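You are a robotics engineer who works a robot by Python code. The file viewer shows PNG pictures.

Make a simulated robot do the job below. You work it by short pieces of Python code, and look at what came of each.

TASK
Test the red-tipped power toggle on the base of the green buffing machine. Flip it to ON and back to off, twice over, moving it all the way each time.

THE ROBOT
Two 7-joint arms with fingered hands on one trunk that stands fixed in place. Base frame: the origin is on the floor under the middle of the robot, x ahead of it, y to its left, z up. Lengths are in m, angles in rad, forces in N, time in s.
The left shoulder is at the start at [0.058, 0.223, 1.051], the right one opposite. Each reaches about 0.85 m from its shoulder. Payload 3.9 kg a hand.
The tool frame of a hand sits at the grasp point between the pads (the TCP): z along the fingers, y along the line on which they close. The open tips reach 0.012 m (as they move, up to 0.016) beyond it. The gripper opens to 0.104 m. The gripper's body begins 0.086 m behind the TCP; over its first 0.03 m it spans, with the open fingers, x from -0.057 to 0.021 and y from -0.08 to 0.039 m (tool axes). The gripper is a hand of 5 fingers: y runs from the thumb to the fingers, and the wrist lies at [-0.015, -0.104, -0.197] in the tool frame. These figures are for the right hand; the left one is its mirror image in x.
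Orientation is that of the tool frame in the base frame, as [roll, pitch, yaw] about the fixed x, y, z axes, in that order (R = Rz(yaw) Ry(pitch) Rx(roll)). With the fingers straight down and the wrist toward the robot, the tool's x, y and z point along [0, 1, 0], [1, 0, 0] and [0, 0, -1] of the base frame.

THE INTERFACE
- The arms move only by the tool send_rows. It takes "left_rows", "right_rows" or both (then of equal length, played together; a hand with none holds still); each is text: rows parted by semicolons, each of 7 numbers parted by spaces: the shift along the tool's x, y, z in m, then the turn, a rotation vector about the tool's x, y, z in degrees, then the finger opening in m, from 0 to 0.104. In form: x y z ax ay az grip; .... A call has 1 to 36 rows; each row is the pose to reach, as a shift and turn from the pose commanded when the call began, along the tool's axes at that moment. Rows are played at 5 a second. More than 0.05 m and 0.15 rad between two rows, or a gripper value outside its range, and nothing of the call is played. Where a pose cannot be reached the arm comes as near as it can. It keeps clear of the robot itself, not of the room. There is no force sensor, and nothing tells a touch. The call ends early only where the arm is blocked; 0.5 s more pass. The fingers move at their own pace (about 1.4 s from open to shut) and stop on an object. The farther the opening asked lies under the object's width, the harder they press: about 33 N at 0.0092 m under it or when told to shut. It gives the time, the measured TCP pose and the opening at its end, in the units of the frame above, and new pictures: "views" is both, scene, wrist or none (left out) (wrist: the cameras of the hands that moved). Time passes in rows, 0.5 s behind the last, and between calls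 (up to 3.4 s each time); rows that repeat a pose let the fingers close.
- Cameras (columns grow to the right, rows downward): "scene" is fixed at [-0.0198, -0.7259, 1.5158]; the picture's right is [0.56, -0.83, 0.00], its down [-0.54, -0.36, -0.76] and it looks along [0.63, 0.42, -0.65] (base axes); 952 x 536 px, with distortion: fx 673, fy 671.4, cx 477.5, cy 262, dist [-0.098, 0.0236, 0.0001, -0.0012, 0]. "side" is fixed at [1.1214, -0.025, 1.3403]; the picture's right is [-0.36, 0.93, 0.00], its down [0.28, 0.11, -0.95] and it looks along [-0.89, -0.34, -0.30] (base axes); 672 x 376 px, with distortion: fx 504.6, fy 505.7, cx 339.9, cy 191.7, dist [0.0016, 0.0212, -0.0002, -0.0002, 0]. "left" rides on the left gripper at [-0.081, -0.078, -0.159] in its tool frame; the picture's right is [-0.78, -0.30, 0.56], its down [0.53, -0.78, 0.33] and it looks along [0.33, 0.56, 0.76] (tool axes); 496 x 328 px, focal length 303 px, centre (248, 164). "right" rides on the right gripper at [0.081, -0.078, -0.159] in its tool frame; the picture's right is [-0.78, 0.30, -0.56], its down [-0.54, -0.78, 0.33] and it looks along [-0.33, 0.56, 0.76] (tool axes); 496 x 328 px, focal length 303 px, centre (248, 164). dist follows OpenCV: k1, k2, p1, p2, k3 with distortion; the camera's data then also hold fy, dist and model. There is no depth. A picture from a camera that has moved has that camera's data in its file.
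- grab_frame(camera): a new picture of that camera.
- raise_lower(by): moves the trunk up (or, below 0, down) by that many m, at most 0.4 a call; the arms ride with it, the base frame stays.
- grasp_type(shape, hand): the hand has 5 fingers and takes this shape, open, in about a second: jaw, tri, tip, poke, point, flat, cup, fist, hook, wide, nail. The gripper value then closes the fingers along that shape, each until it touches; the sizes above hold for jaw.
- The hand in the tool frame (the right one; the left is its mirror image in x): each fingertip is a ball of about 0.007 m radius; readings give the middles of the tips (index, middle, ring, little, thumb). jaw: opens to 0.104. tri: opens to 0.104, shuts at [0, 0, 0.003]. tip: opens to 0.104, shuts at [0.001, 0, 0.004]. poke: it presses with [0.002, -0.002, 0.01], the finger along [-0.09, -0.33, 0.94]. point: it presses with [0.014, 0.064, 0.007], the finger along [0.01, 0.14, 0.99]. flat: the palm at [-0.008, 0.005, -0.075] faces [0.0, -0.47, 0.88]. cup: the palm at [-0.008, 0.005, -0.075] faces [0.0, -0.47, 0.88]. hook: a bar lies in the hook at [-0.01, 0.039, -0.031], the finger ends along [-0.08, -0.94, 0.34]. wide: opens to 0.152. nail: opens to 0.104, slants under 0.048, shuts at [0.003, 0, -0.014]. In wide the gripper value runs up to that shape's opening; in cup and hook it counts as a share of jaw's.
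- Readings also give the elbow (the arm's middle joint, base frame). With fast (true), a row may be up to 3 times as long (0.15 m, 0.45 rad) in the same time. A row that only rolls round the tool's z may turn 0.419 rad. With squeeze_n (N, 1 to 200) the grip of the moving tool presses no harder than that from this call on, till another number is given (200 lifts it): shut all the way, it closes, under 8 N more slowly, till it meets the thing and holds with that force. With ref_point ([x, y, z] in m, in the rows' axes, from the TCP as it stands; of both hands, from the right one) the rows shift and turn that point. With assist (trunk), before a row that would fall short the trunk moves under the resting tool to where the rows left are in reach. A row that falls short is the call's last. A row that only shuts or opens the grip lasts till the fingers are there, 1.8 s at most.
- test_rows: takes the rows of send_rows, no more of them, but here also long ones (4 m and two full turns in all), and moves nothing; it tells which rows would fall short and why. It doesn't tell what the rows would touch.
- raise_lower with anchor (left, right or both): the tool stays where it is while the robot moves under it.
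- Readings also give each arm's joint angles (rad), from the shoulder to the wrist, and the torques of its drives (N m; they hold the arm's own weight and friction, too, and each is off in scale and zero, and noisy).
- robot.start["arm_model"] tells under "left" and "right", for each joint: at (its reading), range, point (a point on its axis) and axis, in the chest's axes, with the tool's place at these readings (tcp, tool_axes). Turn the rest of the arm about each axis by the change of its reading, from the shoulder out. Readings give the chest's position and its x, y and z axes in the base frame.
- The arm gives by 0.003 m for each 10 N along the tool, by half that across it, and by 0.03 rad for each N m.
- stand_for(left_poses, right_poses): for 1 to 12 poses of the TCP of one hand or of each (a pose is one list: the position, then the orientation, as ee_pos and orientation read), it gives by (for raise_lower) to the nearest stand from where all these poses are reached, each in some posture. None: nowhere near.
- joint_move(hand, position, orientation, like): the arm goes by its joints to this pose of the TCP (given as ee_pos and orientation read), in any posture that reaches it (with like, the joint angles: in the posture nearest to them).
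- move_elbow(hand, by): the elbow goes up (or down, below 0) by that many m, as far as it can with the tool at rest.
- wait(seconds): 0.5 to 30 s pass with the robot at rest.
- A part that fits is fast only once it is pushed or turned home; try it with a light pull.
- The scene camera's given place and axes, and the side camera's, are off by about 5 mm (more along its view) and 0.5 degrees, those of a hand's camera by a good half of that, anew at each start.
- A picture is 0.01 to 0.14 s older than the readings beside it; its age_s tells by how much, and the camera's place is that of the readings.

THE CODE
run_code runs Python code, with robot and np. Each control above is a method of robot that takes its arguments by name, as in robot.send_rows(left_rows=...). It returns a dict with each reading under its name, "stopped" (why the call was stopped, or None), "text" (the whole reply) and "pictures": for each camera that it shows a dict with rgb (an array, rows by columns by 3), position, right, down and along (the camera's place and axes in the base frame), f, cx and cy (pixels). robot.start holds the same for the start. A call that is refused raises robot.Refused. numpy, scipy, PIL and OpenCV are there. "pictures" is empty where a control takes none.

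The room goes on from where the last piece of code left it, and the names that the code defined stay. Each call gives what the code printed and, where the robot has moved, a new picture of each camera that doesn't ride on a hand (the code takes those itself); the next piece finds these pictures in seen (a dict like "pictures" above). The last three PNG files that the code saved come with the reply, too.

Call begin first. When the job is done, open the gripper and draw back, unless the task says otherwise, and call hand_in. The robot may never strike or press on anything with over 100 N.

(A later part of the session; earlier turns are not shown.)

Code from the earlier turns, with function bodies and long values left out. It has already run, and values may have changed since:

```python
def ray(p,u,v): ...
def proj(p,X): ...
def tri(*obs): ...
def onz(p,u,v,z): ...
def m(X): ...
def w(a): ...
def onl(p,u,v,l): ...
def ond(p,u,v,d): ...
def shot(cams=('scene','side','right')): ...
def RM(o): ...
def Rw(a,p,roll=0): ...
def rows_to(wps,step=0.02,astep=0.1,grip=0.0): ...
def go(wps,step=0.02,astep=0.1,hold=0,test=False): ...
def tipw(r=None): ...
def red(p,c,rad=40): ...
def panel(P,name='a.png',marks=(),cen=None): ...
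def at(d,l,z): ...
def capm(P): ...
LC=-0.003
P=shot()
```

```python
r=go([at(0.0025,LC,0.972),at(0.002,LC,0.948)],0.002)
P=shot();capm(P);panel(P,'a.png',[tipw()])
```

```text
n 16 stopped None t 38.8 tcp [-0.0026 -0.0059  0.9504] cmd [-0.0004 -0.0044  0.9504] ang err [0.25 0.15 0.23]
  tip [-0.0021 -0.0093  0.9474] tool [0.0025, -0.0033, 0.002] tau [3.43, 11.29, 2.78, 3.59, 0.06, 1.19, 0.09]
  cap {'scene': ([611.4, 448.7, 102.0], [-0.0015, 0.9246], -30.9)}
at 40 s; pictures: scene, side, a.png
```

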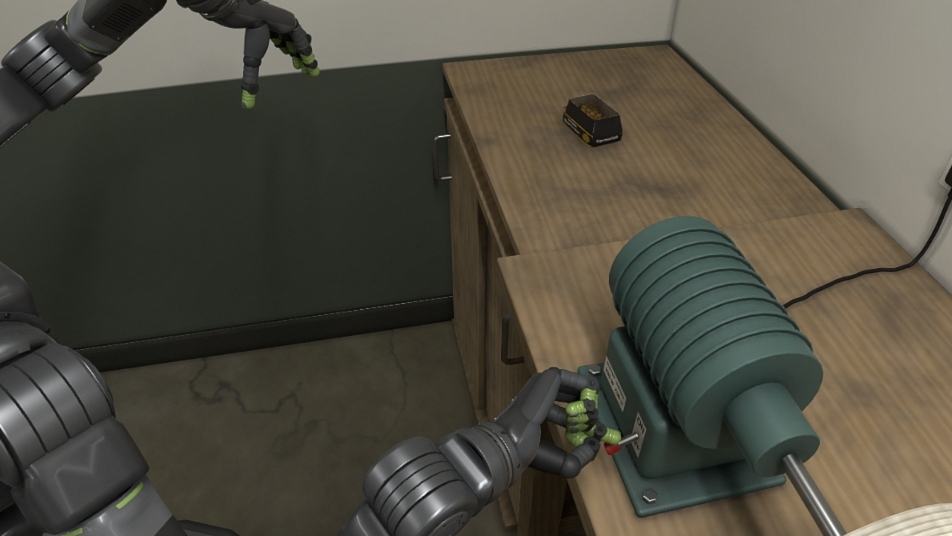

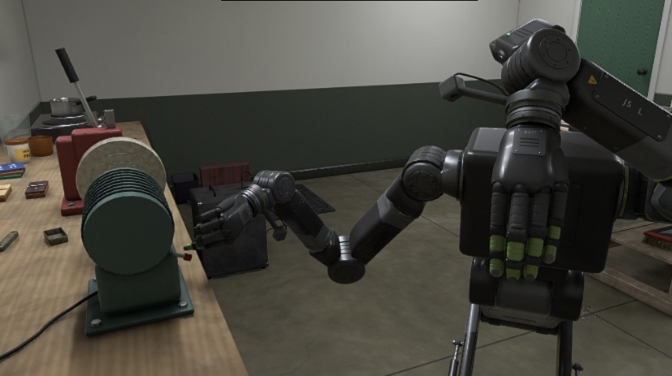

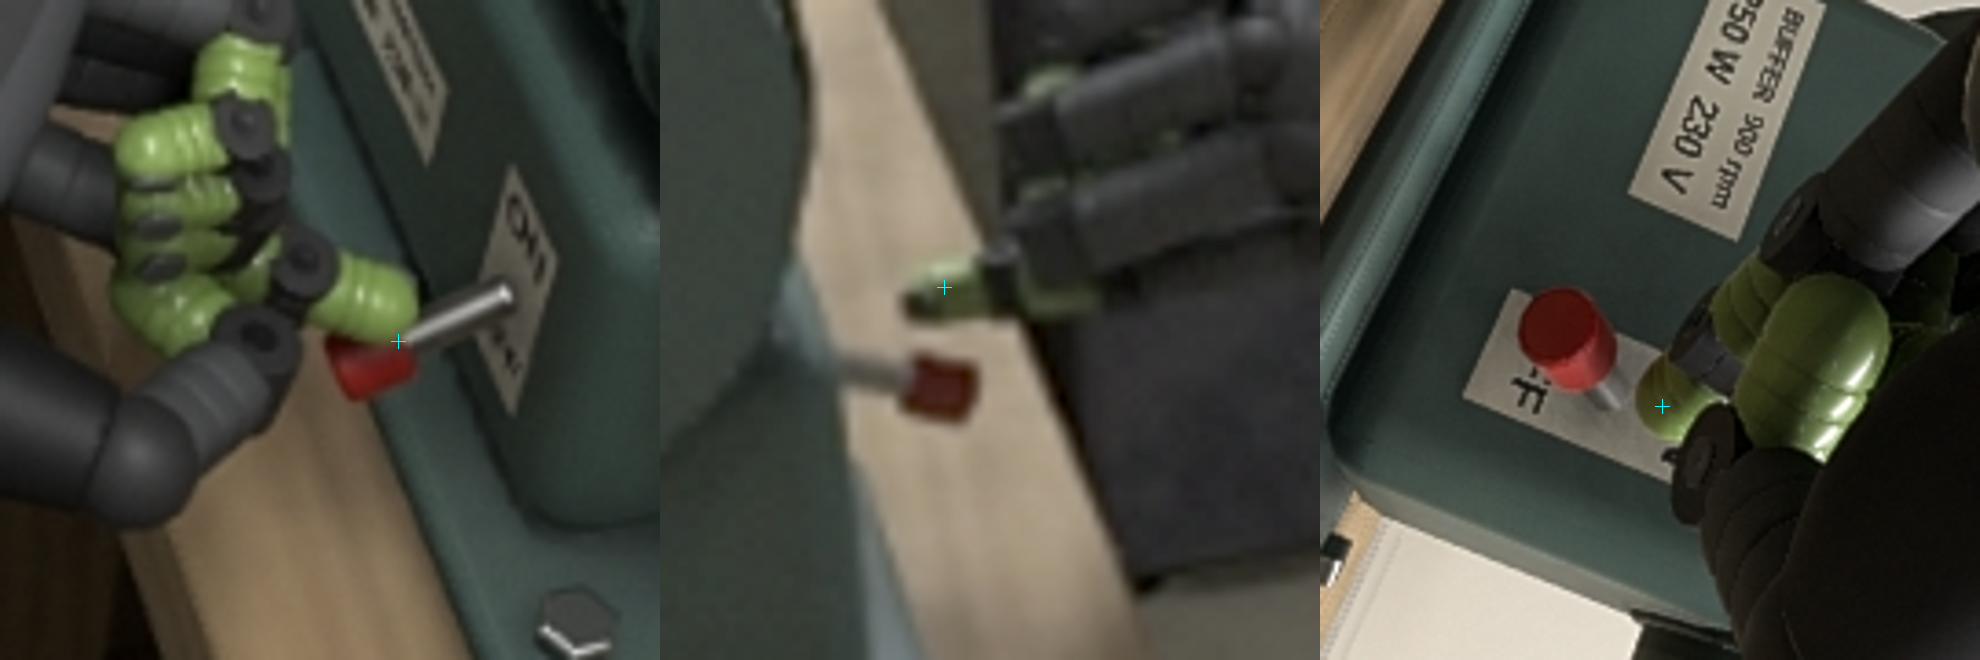

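```python
r=go([at(0.003,0.001,0.948)],0.002)
for z in (0.943,0.941,0.939):
    r=go([at(0.003,0.001,z)],0.002)
    P=shot();capm(P)
    if r['right_joint torques'][5]<0.6: break
panel(P,'a.png',[tipw()])
```

```text
n 3 stopped None t 43.0 tcp [-0.0005 -0.0025  0.9512] cmd [ 0.0006 -0.0004  0.9504] ang err [0.25 0.15 0.23]
  tip [ 0.     -0.0059  0.9482] tool [0.0025, -0.0033, 0.002] tau [3.19, 11.92, 3.17, 3.17, 0.21, 1.17, 0.09]
n 3 stopped None t 43.9 tcp [-0.     -0.0027  0.9461] cmd [ 0.0006 -0.0004  0.9454] ang err [0.25 0.15 0.23]
  tip [ 0.0005 -0.0061  0.9431] tool [0.0025, -0.0033, 0.002] tau [2.63, 10.98, 3.03, 3.35, 0.16, 1.1, 0.06]
  cap {'scene': ([611.3, 448.6, 109.0], [-0.0016, 0.9249], -30.3)}
n 1 stopped None t 44.6 tcp [-0.0028 -0.0025  0.9441] cmd [ 0.0006 -0.0004  0.9434] ang err [0.09 0.09 0.21]
  tip [-0.0011 -0.005   0.9409] tool [0.0024, -0.0021, 0.003] tau [3.12, 11.03, 2.29, 2.97, 0.1, 1.0, 0.1]
  cap {'scene': ([611.4, 448.6, 111.0], [-0.0015, 0.9249], -30.4)}
n 1 stopped None t 45.4 tcp [-0.0025 -0.0024  0.9431] cmd [ 0.0006 -0.0004  0.9414] ang err [0.09 0.09 0.21]
  tip [-0.0007 -0.0019  0.9401] tool [0.0023, 0.0008, 0.0026] tau [2.43, 10.2, 2.09, 2.54, 0.25, 0.83, 0.07]
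  cap {'scene': ([611.4, 448.2, 120.0], [-0.0016, 0.9256], -29.3)}
at 45 s; pictures: scene, side, a.png
```

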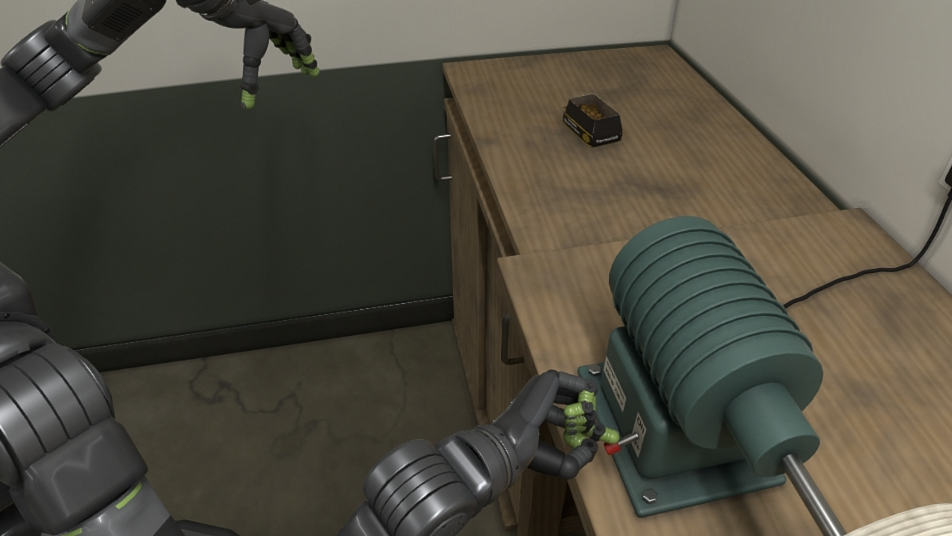

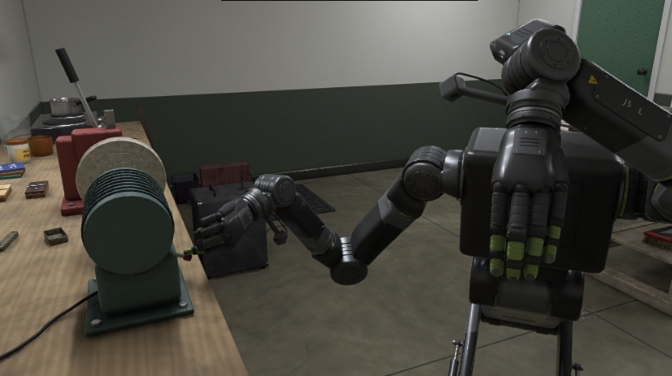

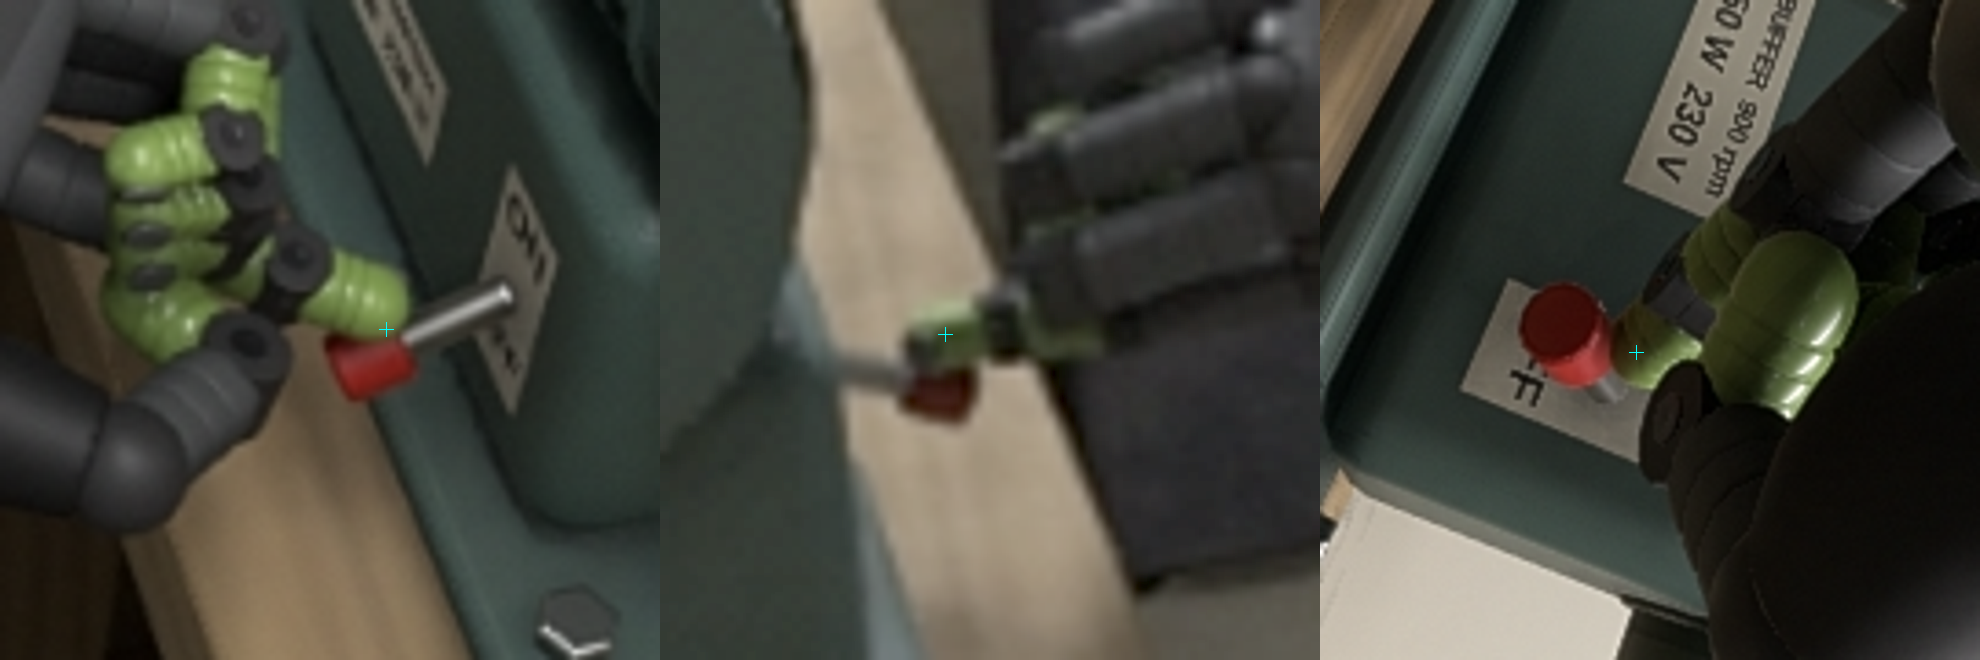

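```python
r=go([at(0.001,0.001,0.950),at(-0.03,-0.003,0.950)],0.007)
P=shot();capm(P);panel(P,'b.png',[tipw()])
LC=-0.0035
r=go([at(-0.03,LC,0.915),at(-0.025,LC,0.907),at(0.001,LC,0.907)],0.006)
P=shot();capm(P);panel(P,'a.png',[tipw()])
```

```text
n 7 stopped None t 47.3 tcp [-0.0348 -0.0045  0.9527] cmd [-0.0324 -0.0044  0.9524] ang err [0.08 0.21 0.26]
  tip [-0.0329 -0.004   0.9497] tool [0.0023, 0.0008, 0.0026] tau [2.46, 10.32, 2.45, 3.1, 0.03, 1.22, 0.04]
  cap {'scene': ([611.6, 446.5, 171.0], [-0.0019, 0.9288], -23.4), 'side': ([188.0, 256.4, 20.0], [0.0003, 0.9296], -23.8)}
n 13 stopped None t 50.3 tcp [-0.0024 -0.0054  0.9104] cmd [-0.0014 -0.0049  0.9094] ang err [0.08 0.21 0.26]
  tip [-0.0005 -0.0049  0.9074] tool [0.0023, 0.0008, 0.0026] tau [2.81, 11.43, 2.95, 4.12, 0.32, 1.11, 0.01]
  cap {'scene': ([611.6, 446.4, 170.0], [-0.0019, 0.929], -23.2), 'side': ([187.8, 255.7, 12.0], [0.0003, 0.9311], -20.8)}
at 50 s; pictures: scene, side, b.png, a.png
```

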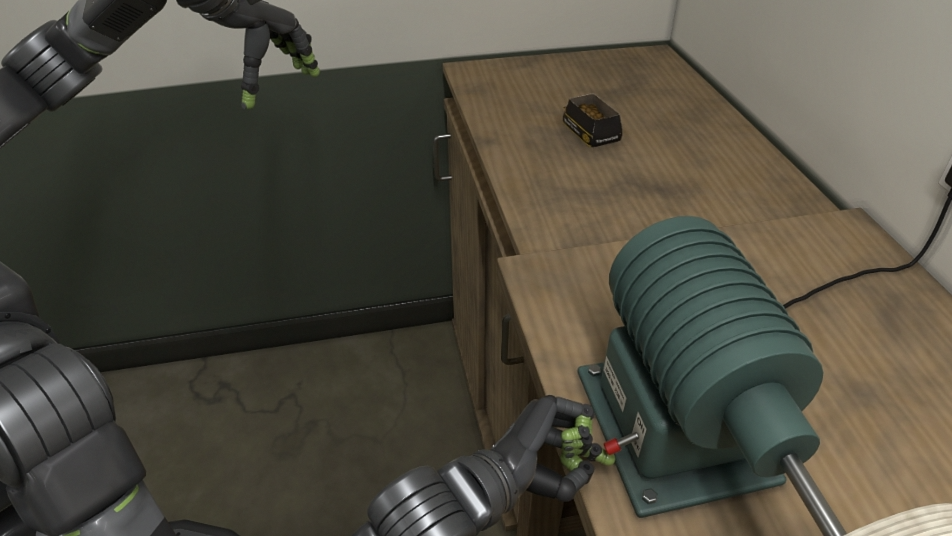

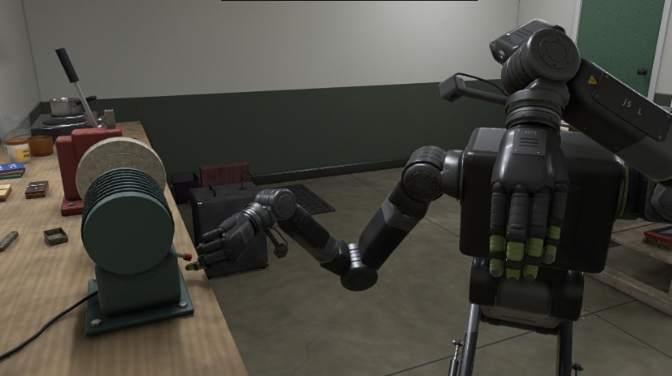

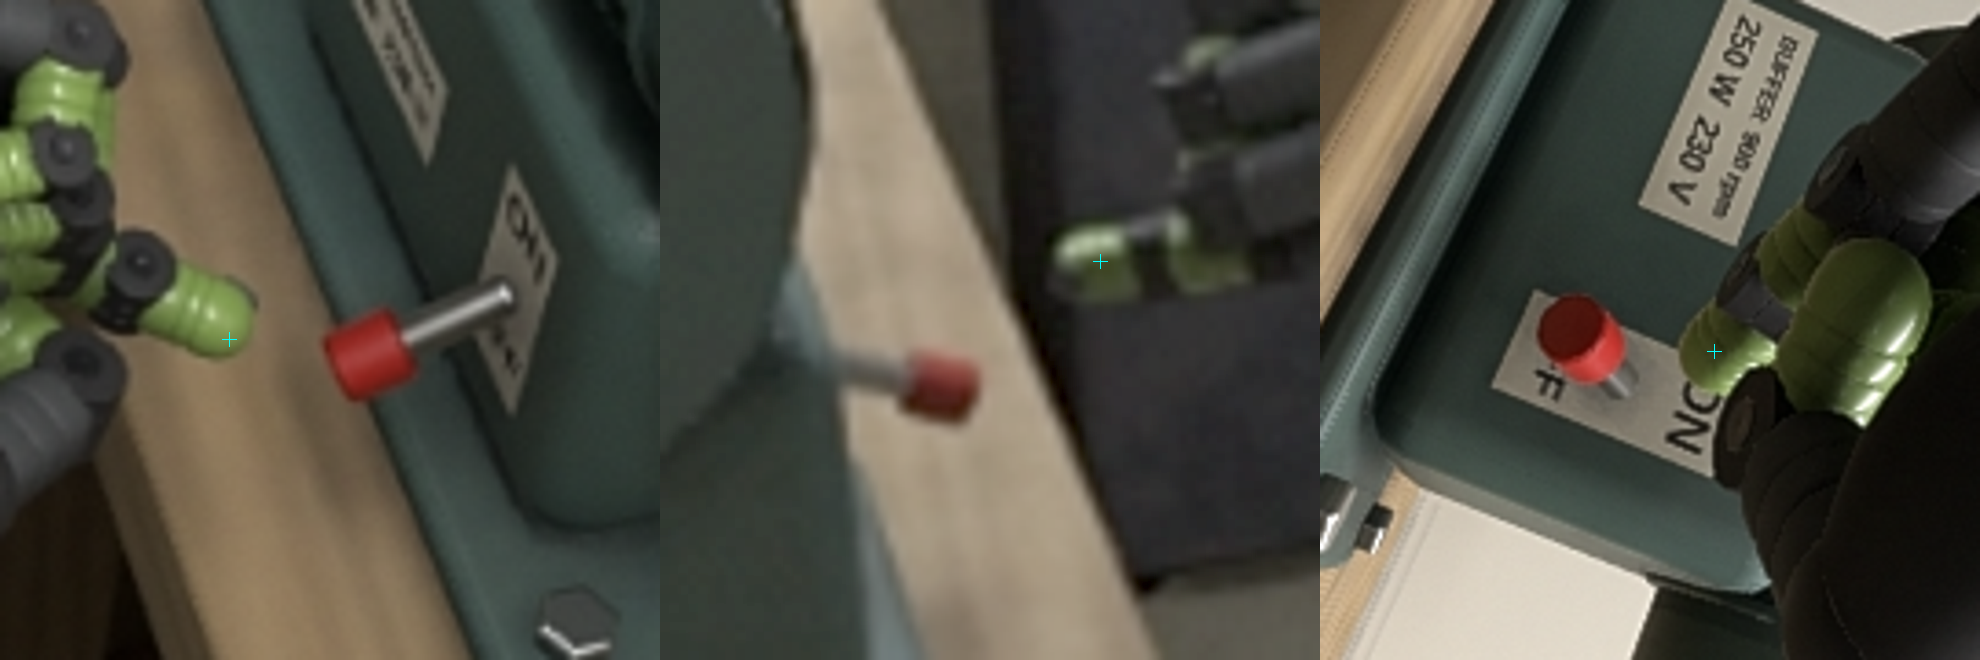

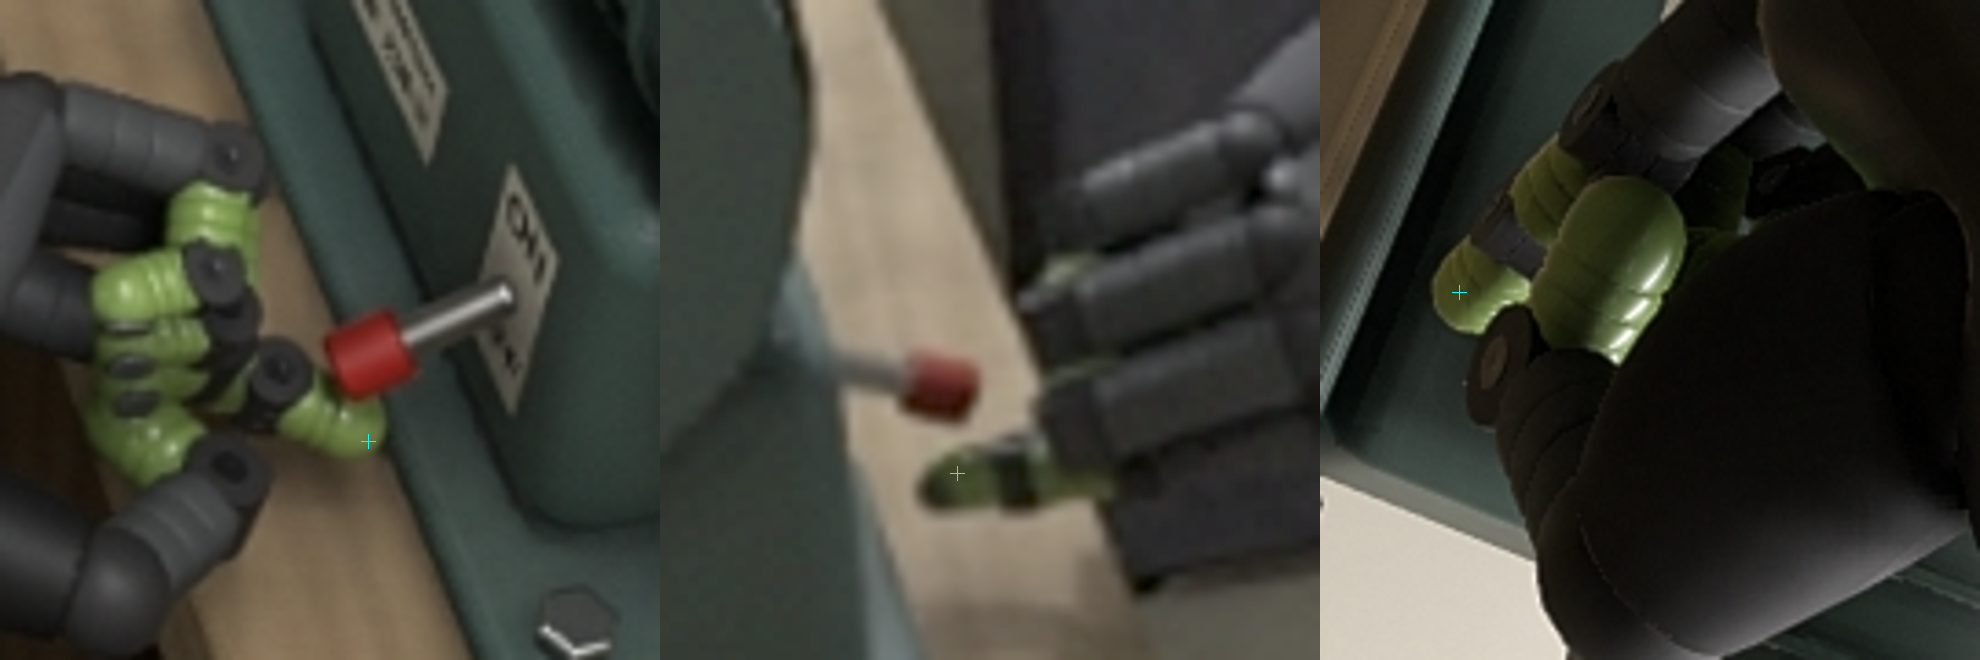

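```python
r=go([at(0.004,LC,0.911),at(0.004,LC,0.938)],0.002)
P=shot();capm(P);panel(P,'a.png',[tipw()])
```

```text
n 17 stopped None t 53.9 tcp [ 0.0004 -0.006   0.9398] cmd [ 0.0016 -0.0049  0.9404] ang err [0.08 0.21 0.26]
  tip [ 0.0022 -0.0074  0.9367] tool [0.0023, -0.0011, 0.0029] tau [3.72, 12.29, 3.16, 3.63, 0.17, 1.29, 0.06]
  cap {'scene': ([615.7, 432.0, 217.0], [-0.0012, 0.9539], 27.1), 'side': ([185.2, 244.5, 13.0], [0.0031, 0.9551], 33.7)}
at 55 s; pictures: scene, side, a.png
```

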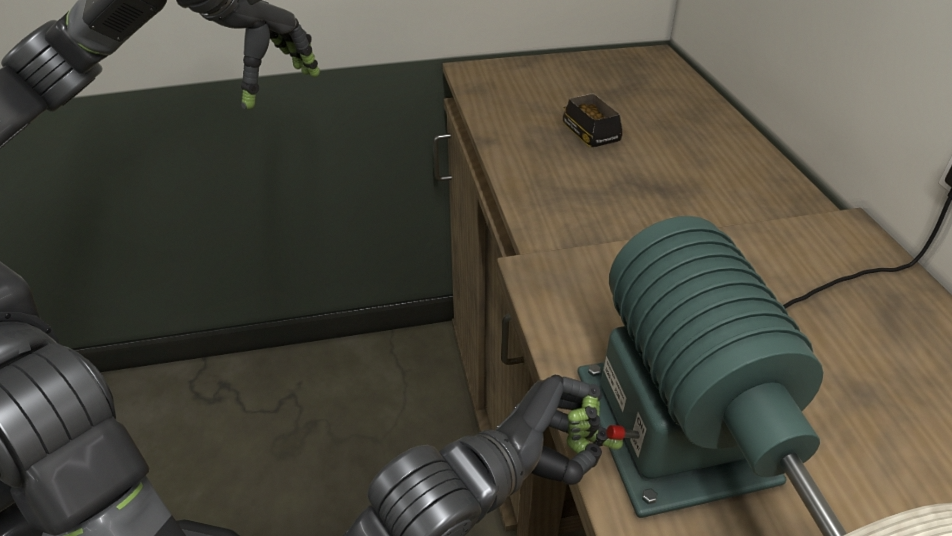

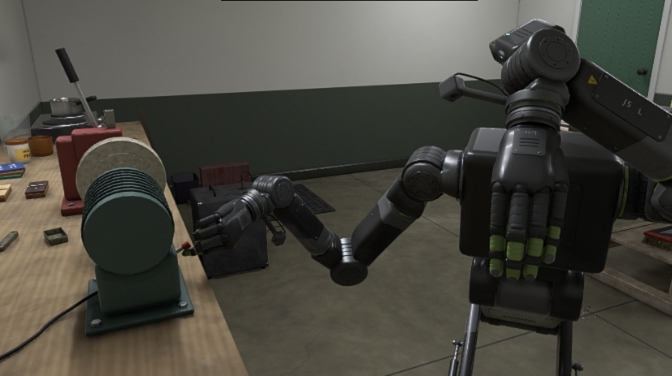

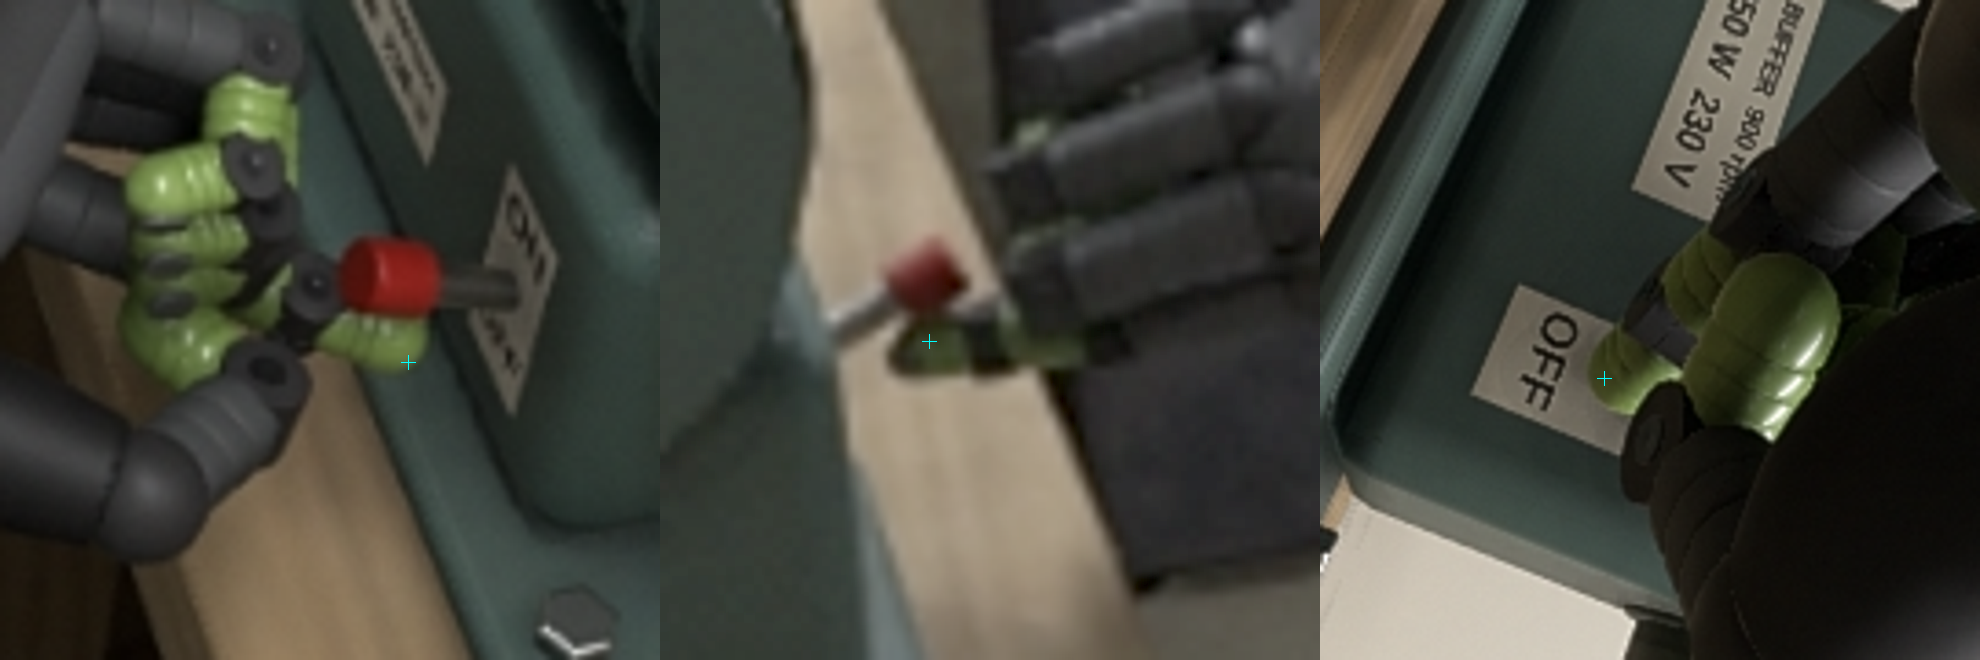

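```python
r=go([at(0.002,LC,0.931),at(-0.03,LC,0.931),at(-0.03,-0.002,0.977),at(0.001,-0.002,0.977)],0.008)
LC=-0.002
P=shot();capm(P);panel(P,'a.png',[tipw()])
```

```text
n 15 stopped None t 60.9 tcp [-0.0026 -0.0046  0.9791] cmd [-0.0014 -0.0034  0.9794] ang err [0.08 0.21 0.26]
  tip [-0.0001 -0.0045  0.9759] tool [0.0023, 0.0005, 0.0033] tau [3.94, 12.44, 2.88, 3.34, 0.06, 1.16, 0.11]
  cap {'scene': ([615.4, 432.1, 214.0], [-0.0014, 0.9538], 26.7), 'side': ([185.5, 242.8, 4.0], [0.0023, 0.9585], 38.5)}
at 63 s; pictures: scene, side, a.png
```

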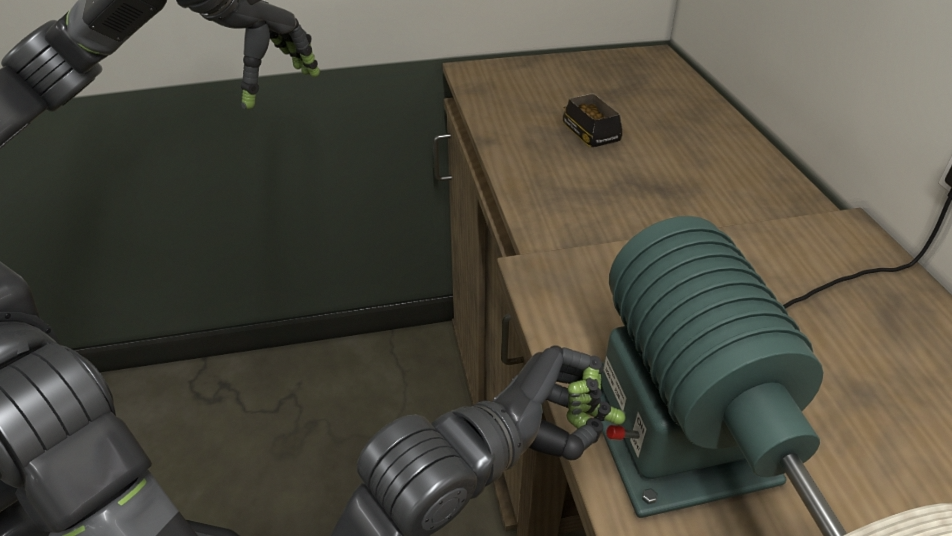

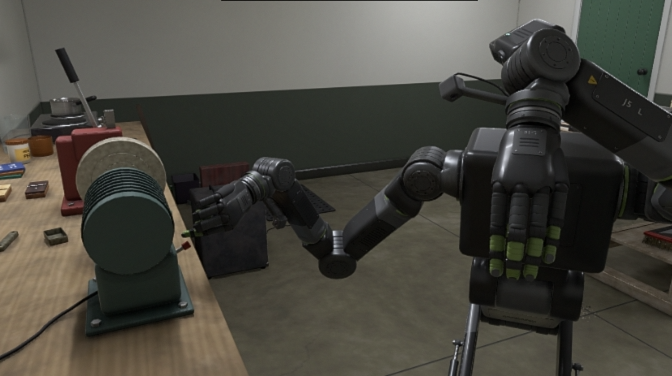

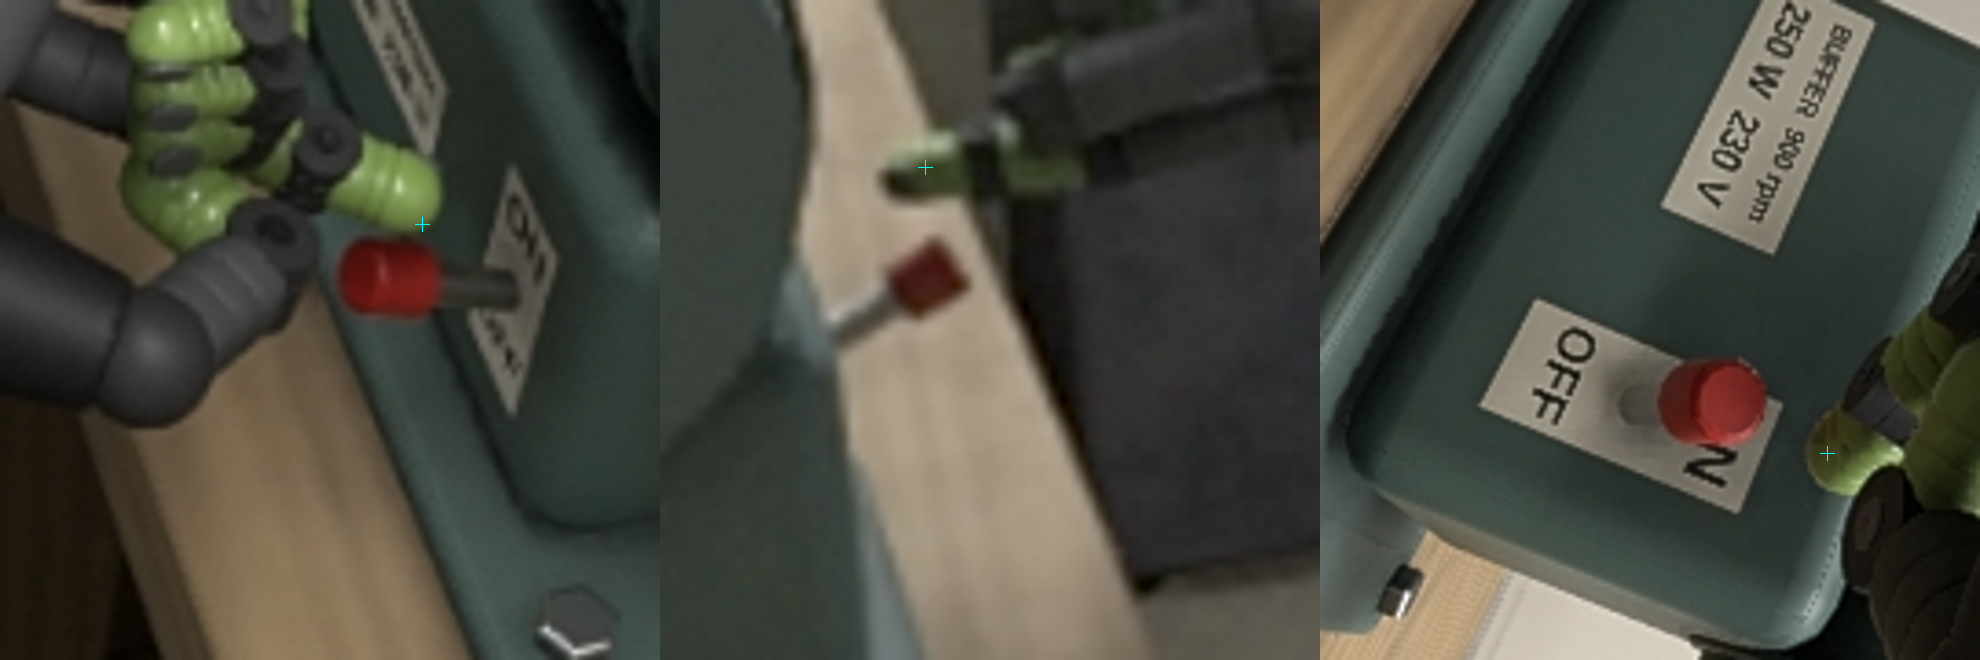

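```python
r=go([at(0.0025,LC,0.972),at(0.002,LC,0.948),at(0.002,-0.001,0.941)],0.002)
P=shot();capm(P);panel(P,'a.png',[tipw()])
```

```text
n 20 stopped None t 68.9 tcp [-0.0021 -0.0034  0.9445] cmd [-0.0004 -0.0024  0.9434] ang err [0.2  0.21 0.21]
  tip [-0.     -0.0051  0.9421] tool [0.0015, -0.0013, 0.003] tau [3.04, 10.89, 2.88, 2.88, 0.04, 1.07, 0.08]
  cap {'scene': ([612.0, 449.3, 90.0], [-0.0007, 0.9234], -33.6)}
at 70 s; pictures: scene, side, a.png
```

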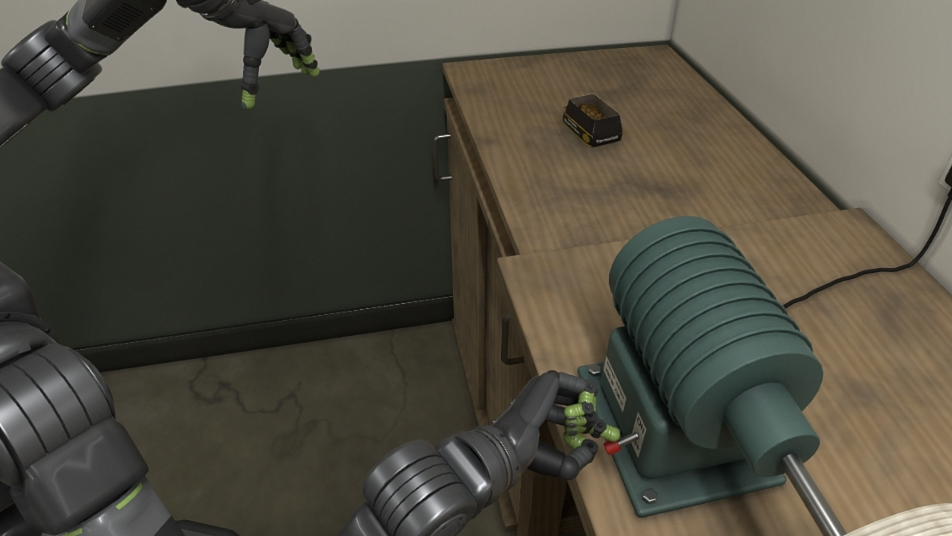

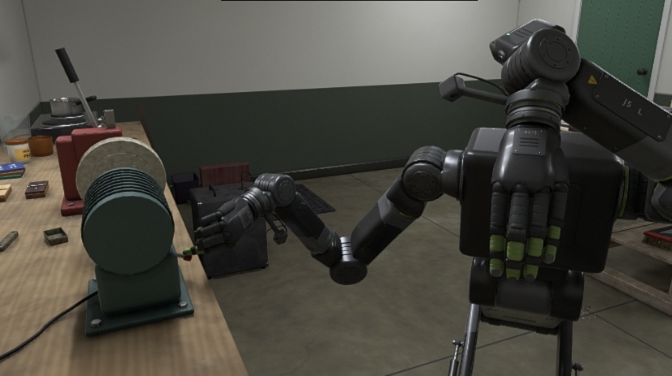

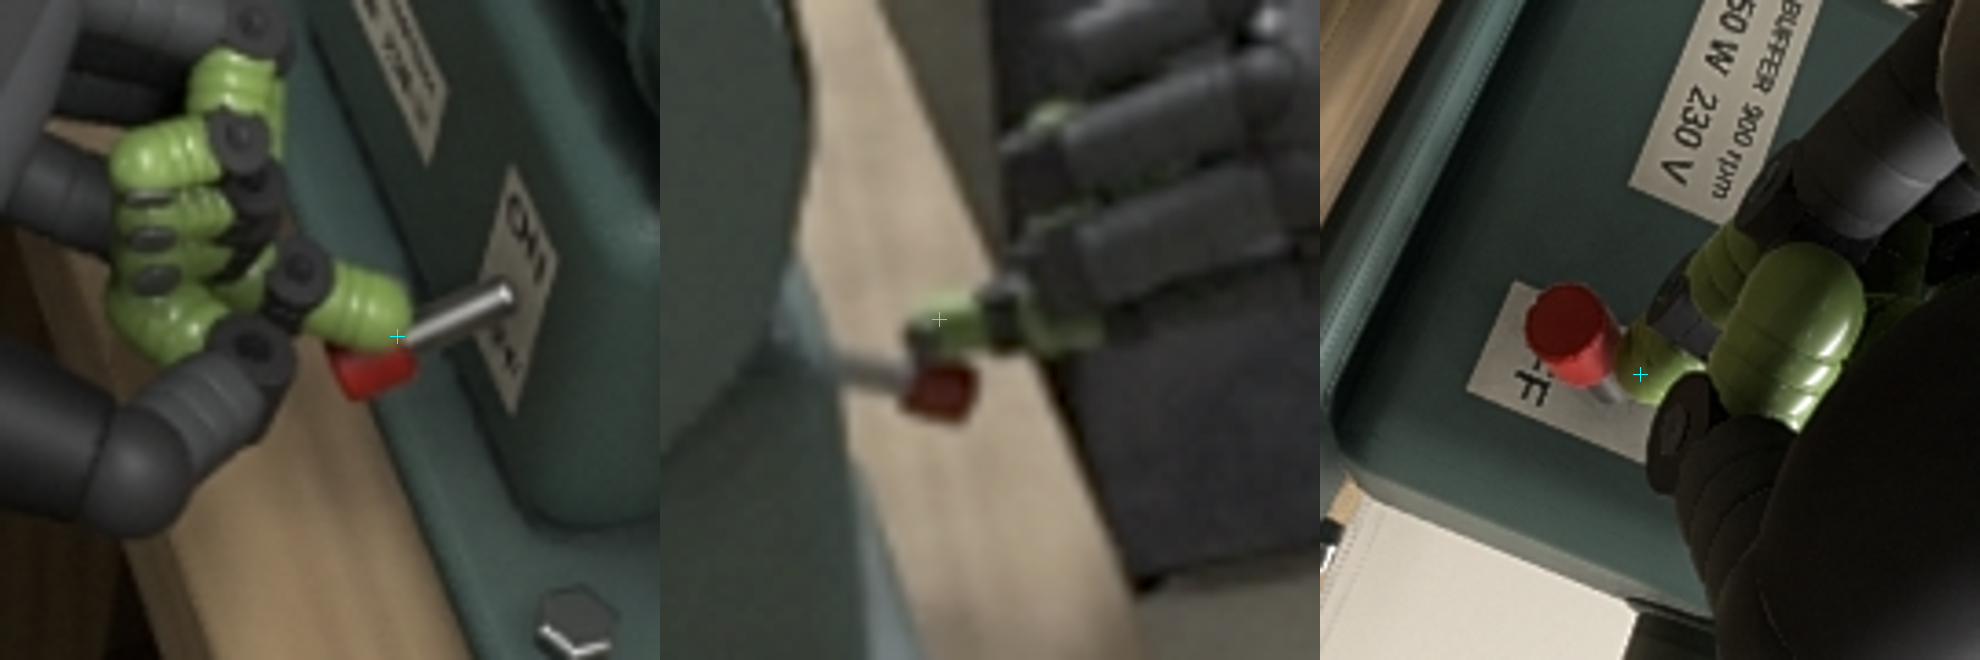

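```python
r=go([at(0.0,-0.001,0.952),at(-0.035,-0.001,0.96),at(-0.055,0,0.99)],0.01)
P=shot();capm(P);panel(P,'b.png')
R0=RM(robot.start['right_orientation'])
r=go([(w([-0.17,0.07,1.07]),R0)],0.02,0.09,test=True)
if r is not None:
    r=robot.grasp_type(shape='jaw',hand='right')
    r=robot.wait(seconds=2)
    print(r['text'])
P=shot();capm(P);panel(P,'a.png')
```

```text
n 10 stopped None t 73.5 tcp [-0.061  -0.0023  0.9932] cmd [-0.0574 -0.0014  0.9924] ang err [-0.03  0.15  0.19]
  tip [-0.0586 -0.0017  0.9901] tool [0.0022, 0.001, 0.0031] tau [2.26, 11.2, 2.88, 2.24, -0.09, 1.16, 0.06]
  cap {'scene': ([611.5, 446.4, 171.0], [-0.002, 0.9289], -23.2), 'side': ([187.8, 256.4, 21.0], [0.0005, 0.9296], -24.1)}
every row is in reach
right fingertips at the last pose, as now bent (base frame): [[0.316, -0.449, 1.068], [0.311, -0.46, 1.118], [0.308, -0.476, 1.126], [0.306, -0.488, 1.133], [0.312, -0.445, 1.112]]
n 16 stopped None t 77.1 tcp [-0.1712  0.0672  1.0704] cmd [-0.17  0.07  1.07] ang err [0.23 0.29 0.23]
  tip [-0.1721  0.0695  1.0673] tool [0.0022, 0.001, 0.0031] tau [4.95, 12.69, 3.76, -1.83, -0.18, 0.69, 0.04]
time_s: 80.1
left_ee_pos: [0.5452, -0.0368, 1.104]
left_orientation: [-3.14, -0.003, 1.573]
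left_finger_gap: 0.1037
left_shape: jaw
left_fingertips: [[-0.0063, 0.058, 0.0028], [0.0119, 0.0594, 0.004], [0.0281, 0.0605, -0.0003], [0.0438, 0.057, -0.0197], [0.0004, -0.0586, 0.0016]]
left_joint angles: [1.986, 0.066, -1.061, 1.342, 1.045, -1.908, 1.082]
left_joint torques: [11.71, 1.02, 6.96, 0.55, -0.87, 0.16, -0.13]
left_elbow: [0.3745, 0.2258, 1.1407]
right_ee_pos: [0.3141, -0.4519, 1.0709]
right_orientation: [-3.138, -0.001, 1.571]
right_finger_gap: 0.1038
right_shape: jaw
right_fingertips: [[0.0057, 0.0579, 0.0026], [-0.0106, 0.059, 0.0043], [-0.028, 0.0592, 0.0001], [-0.0433, 0.0556, -0.0175], [-0.0001, -0.0599, 0.0014]]
right_joint angles: [0.049, 1.428, 1.138, 2.056, 1.653, -1.946, 0.382]
right_joint torques: [4.4, 13.38, 3.59, -1.0, -0.24, 0.78, 0.03]
right_elbow: [0.0601, -0.55, 1.0176]
trunk travel left (down, up): [-0.175, 0.216]
chest position: [0.0195, -0.0031, 1.0558]
chest axes: [[0.9856, 0.0004, -0.169], [0.0, 1.0, 0.0023], [0.169, -0.0023, 0.9856]]
  cap {'scene': ([611.6, 446.4, 174.0], [-0.002, 0.929], -23.1), 'side': ([187.7, 256.4, 23.0], [0.0007, 0.9297], -24.0)}
at 80 s; pictures: scene, side, b.png, a.png
```

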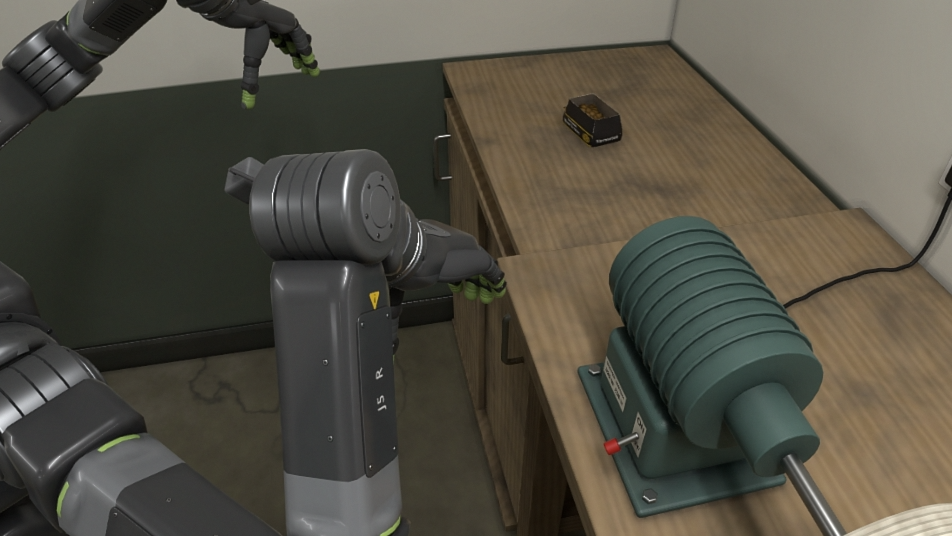

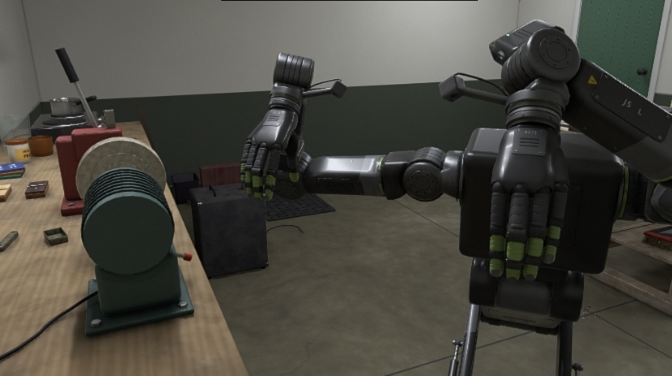

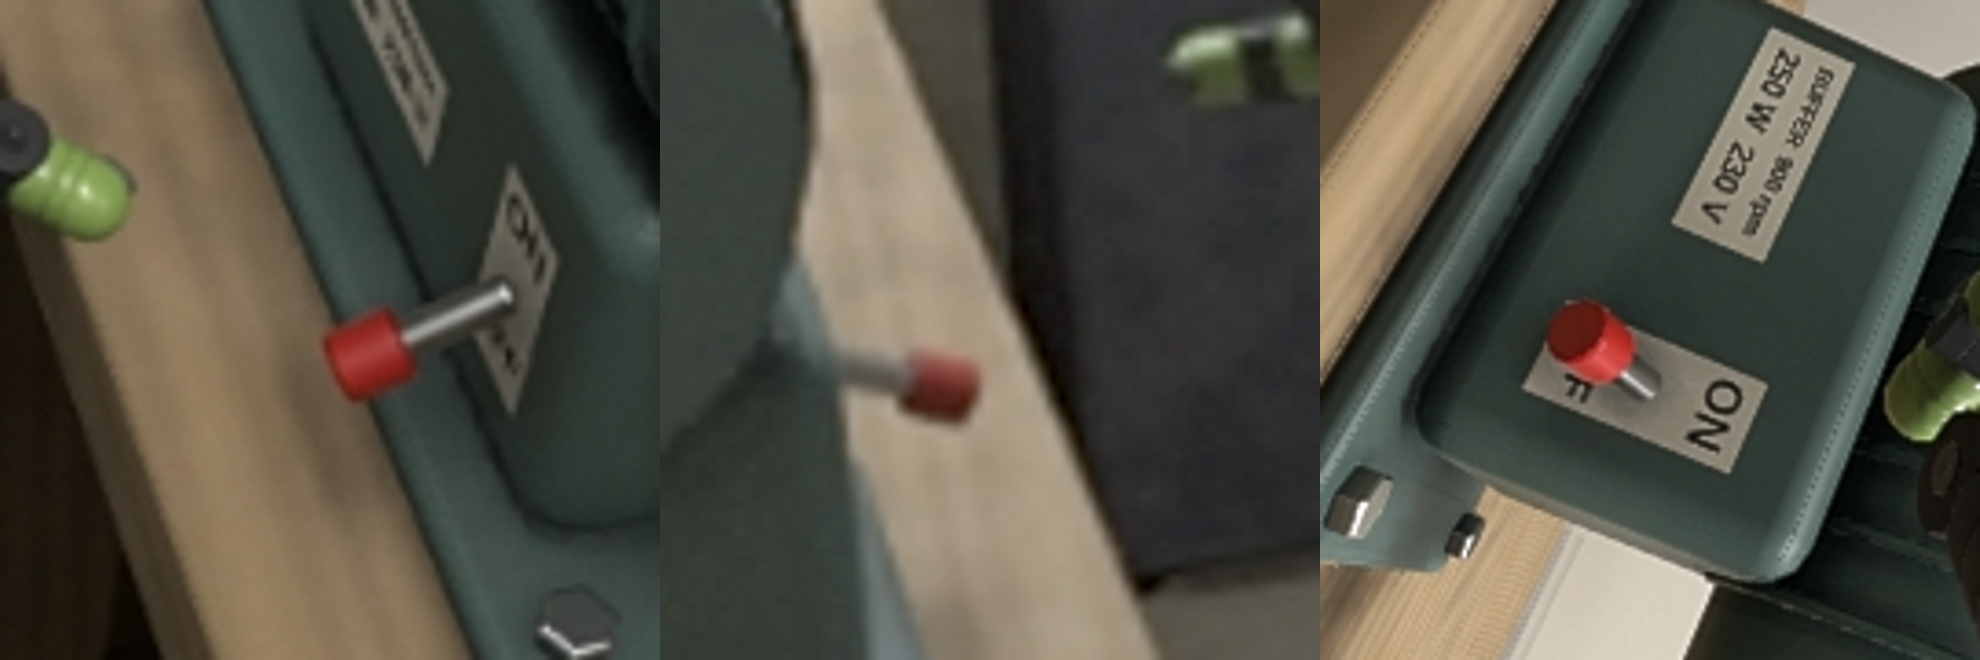

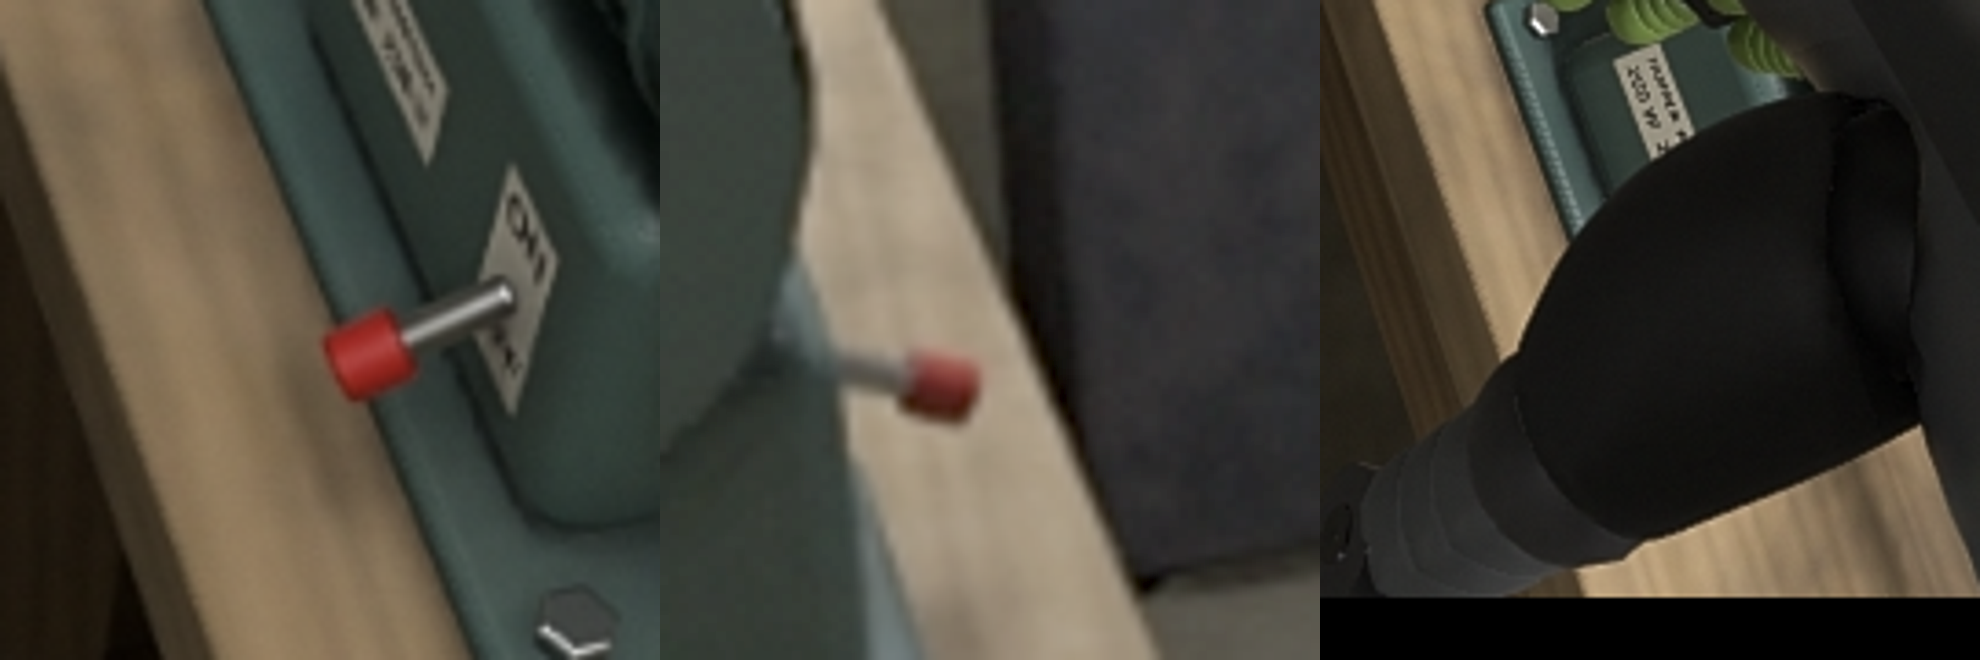

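Request:
hand_in()

```text
Handed in.
```

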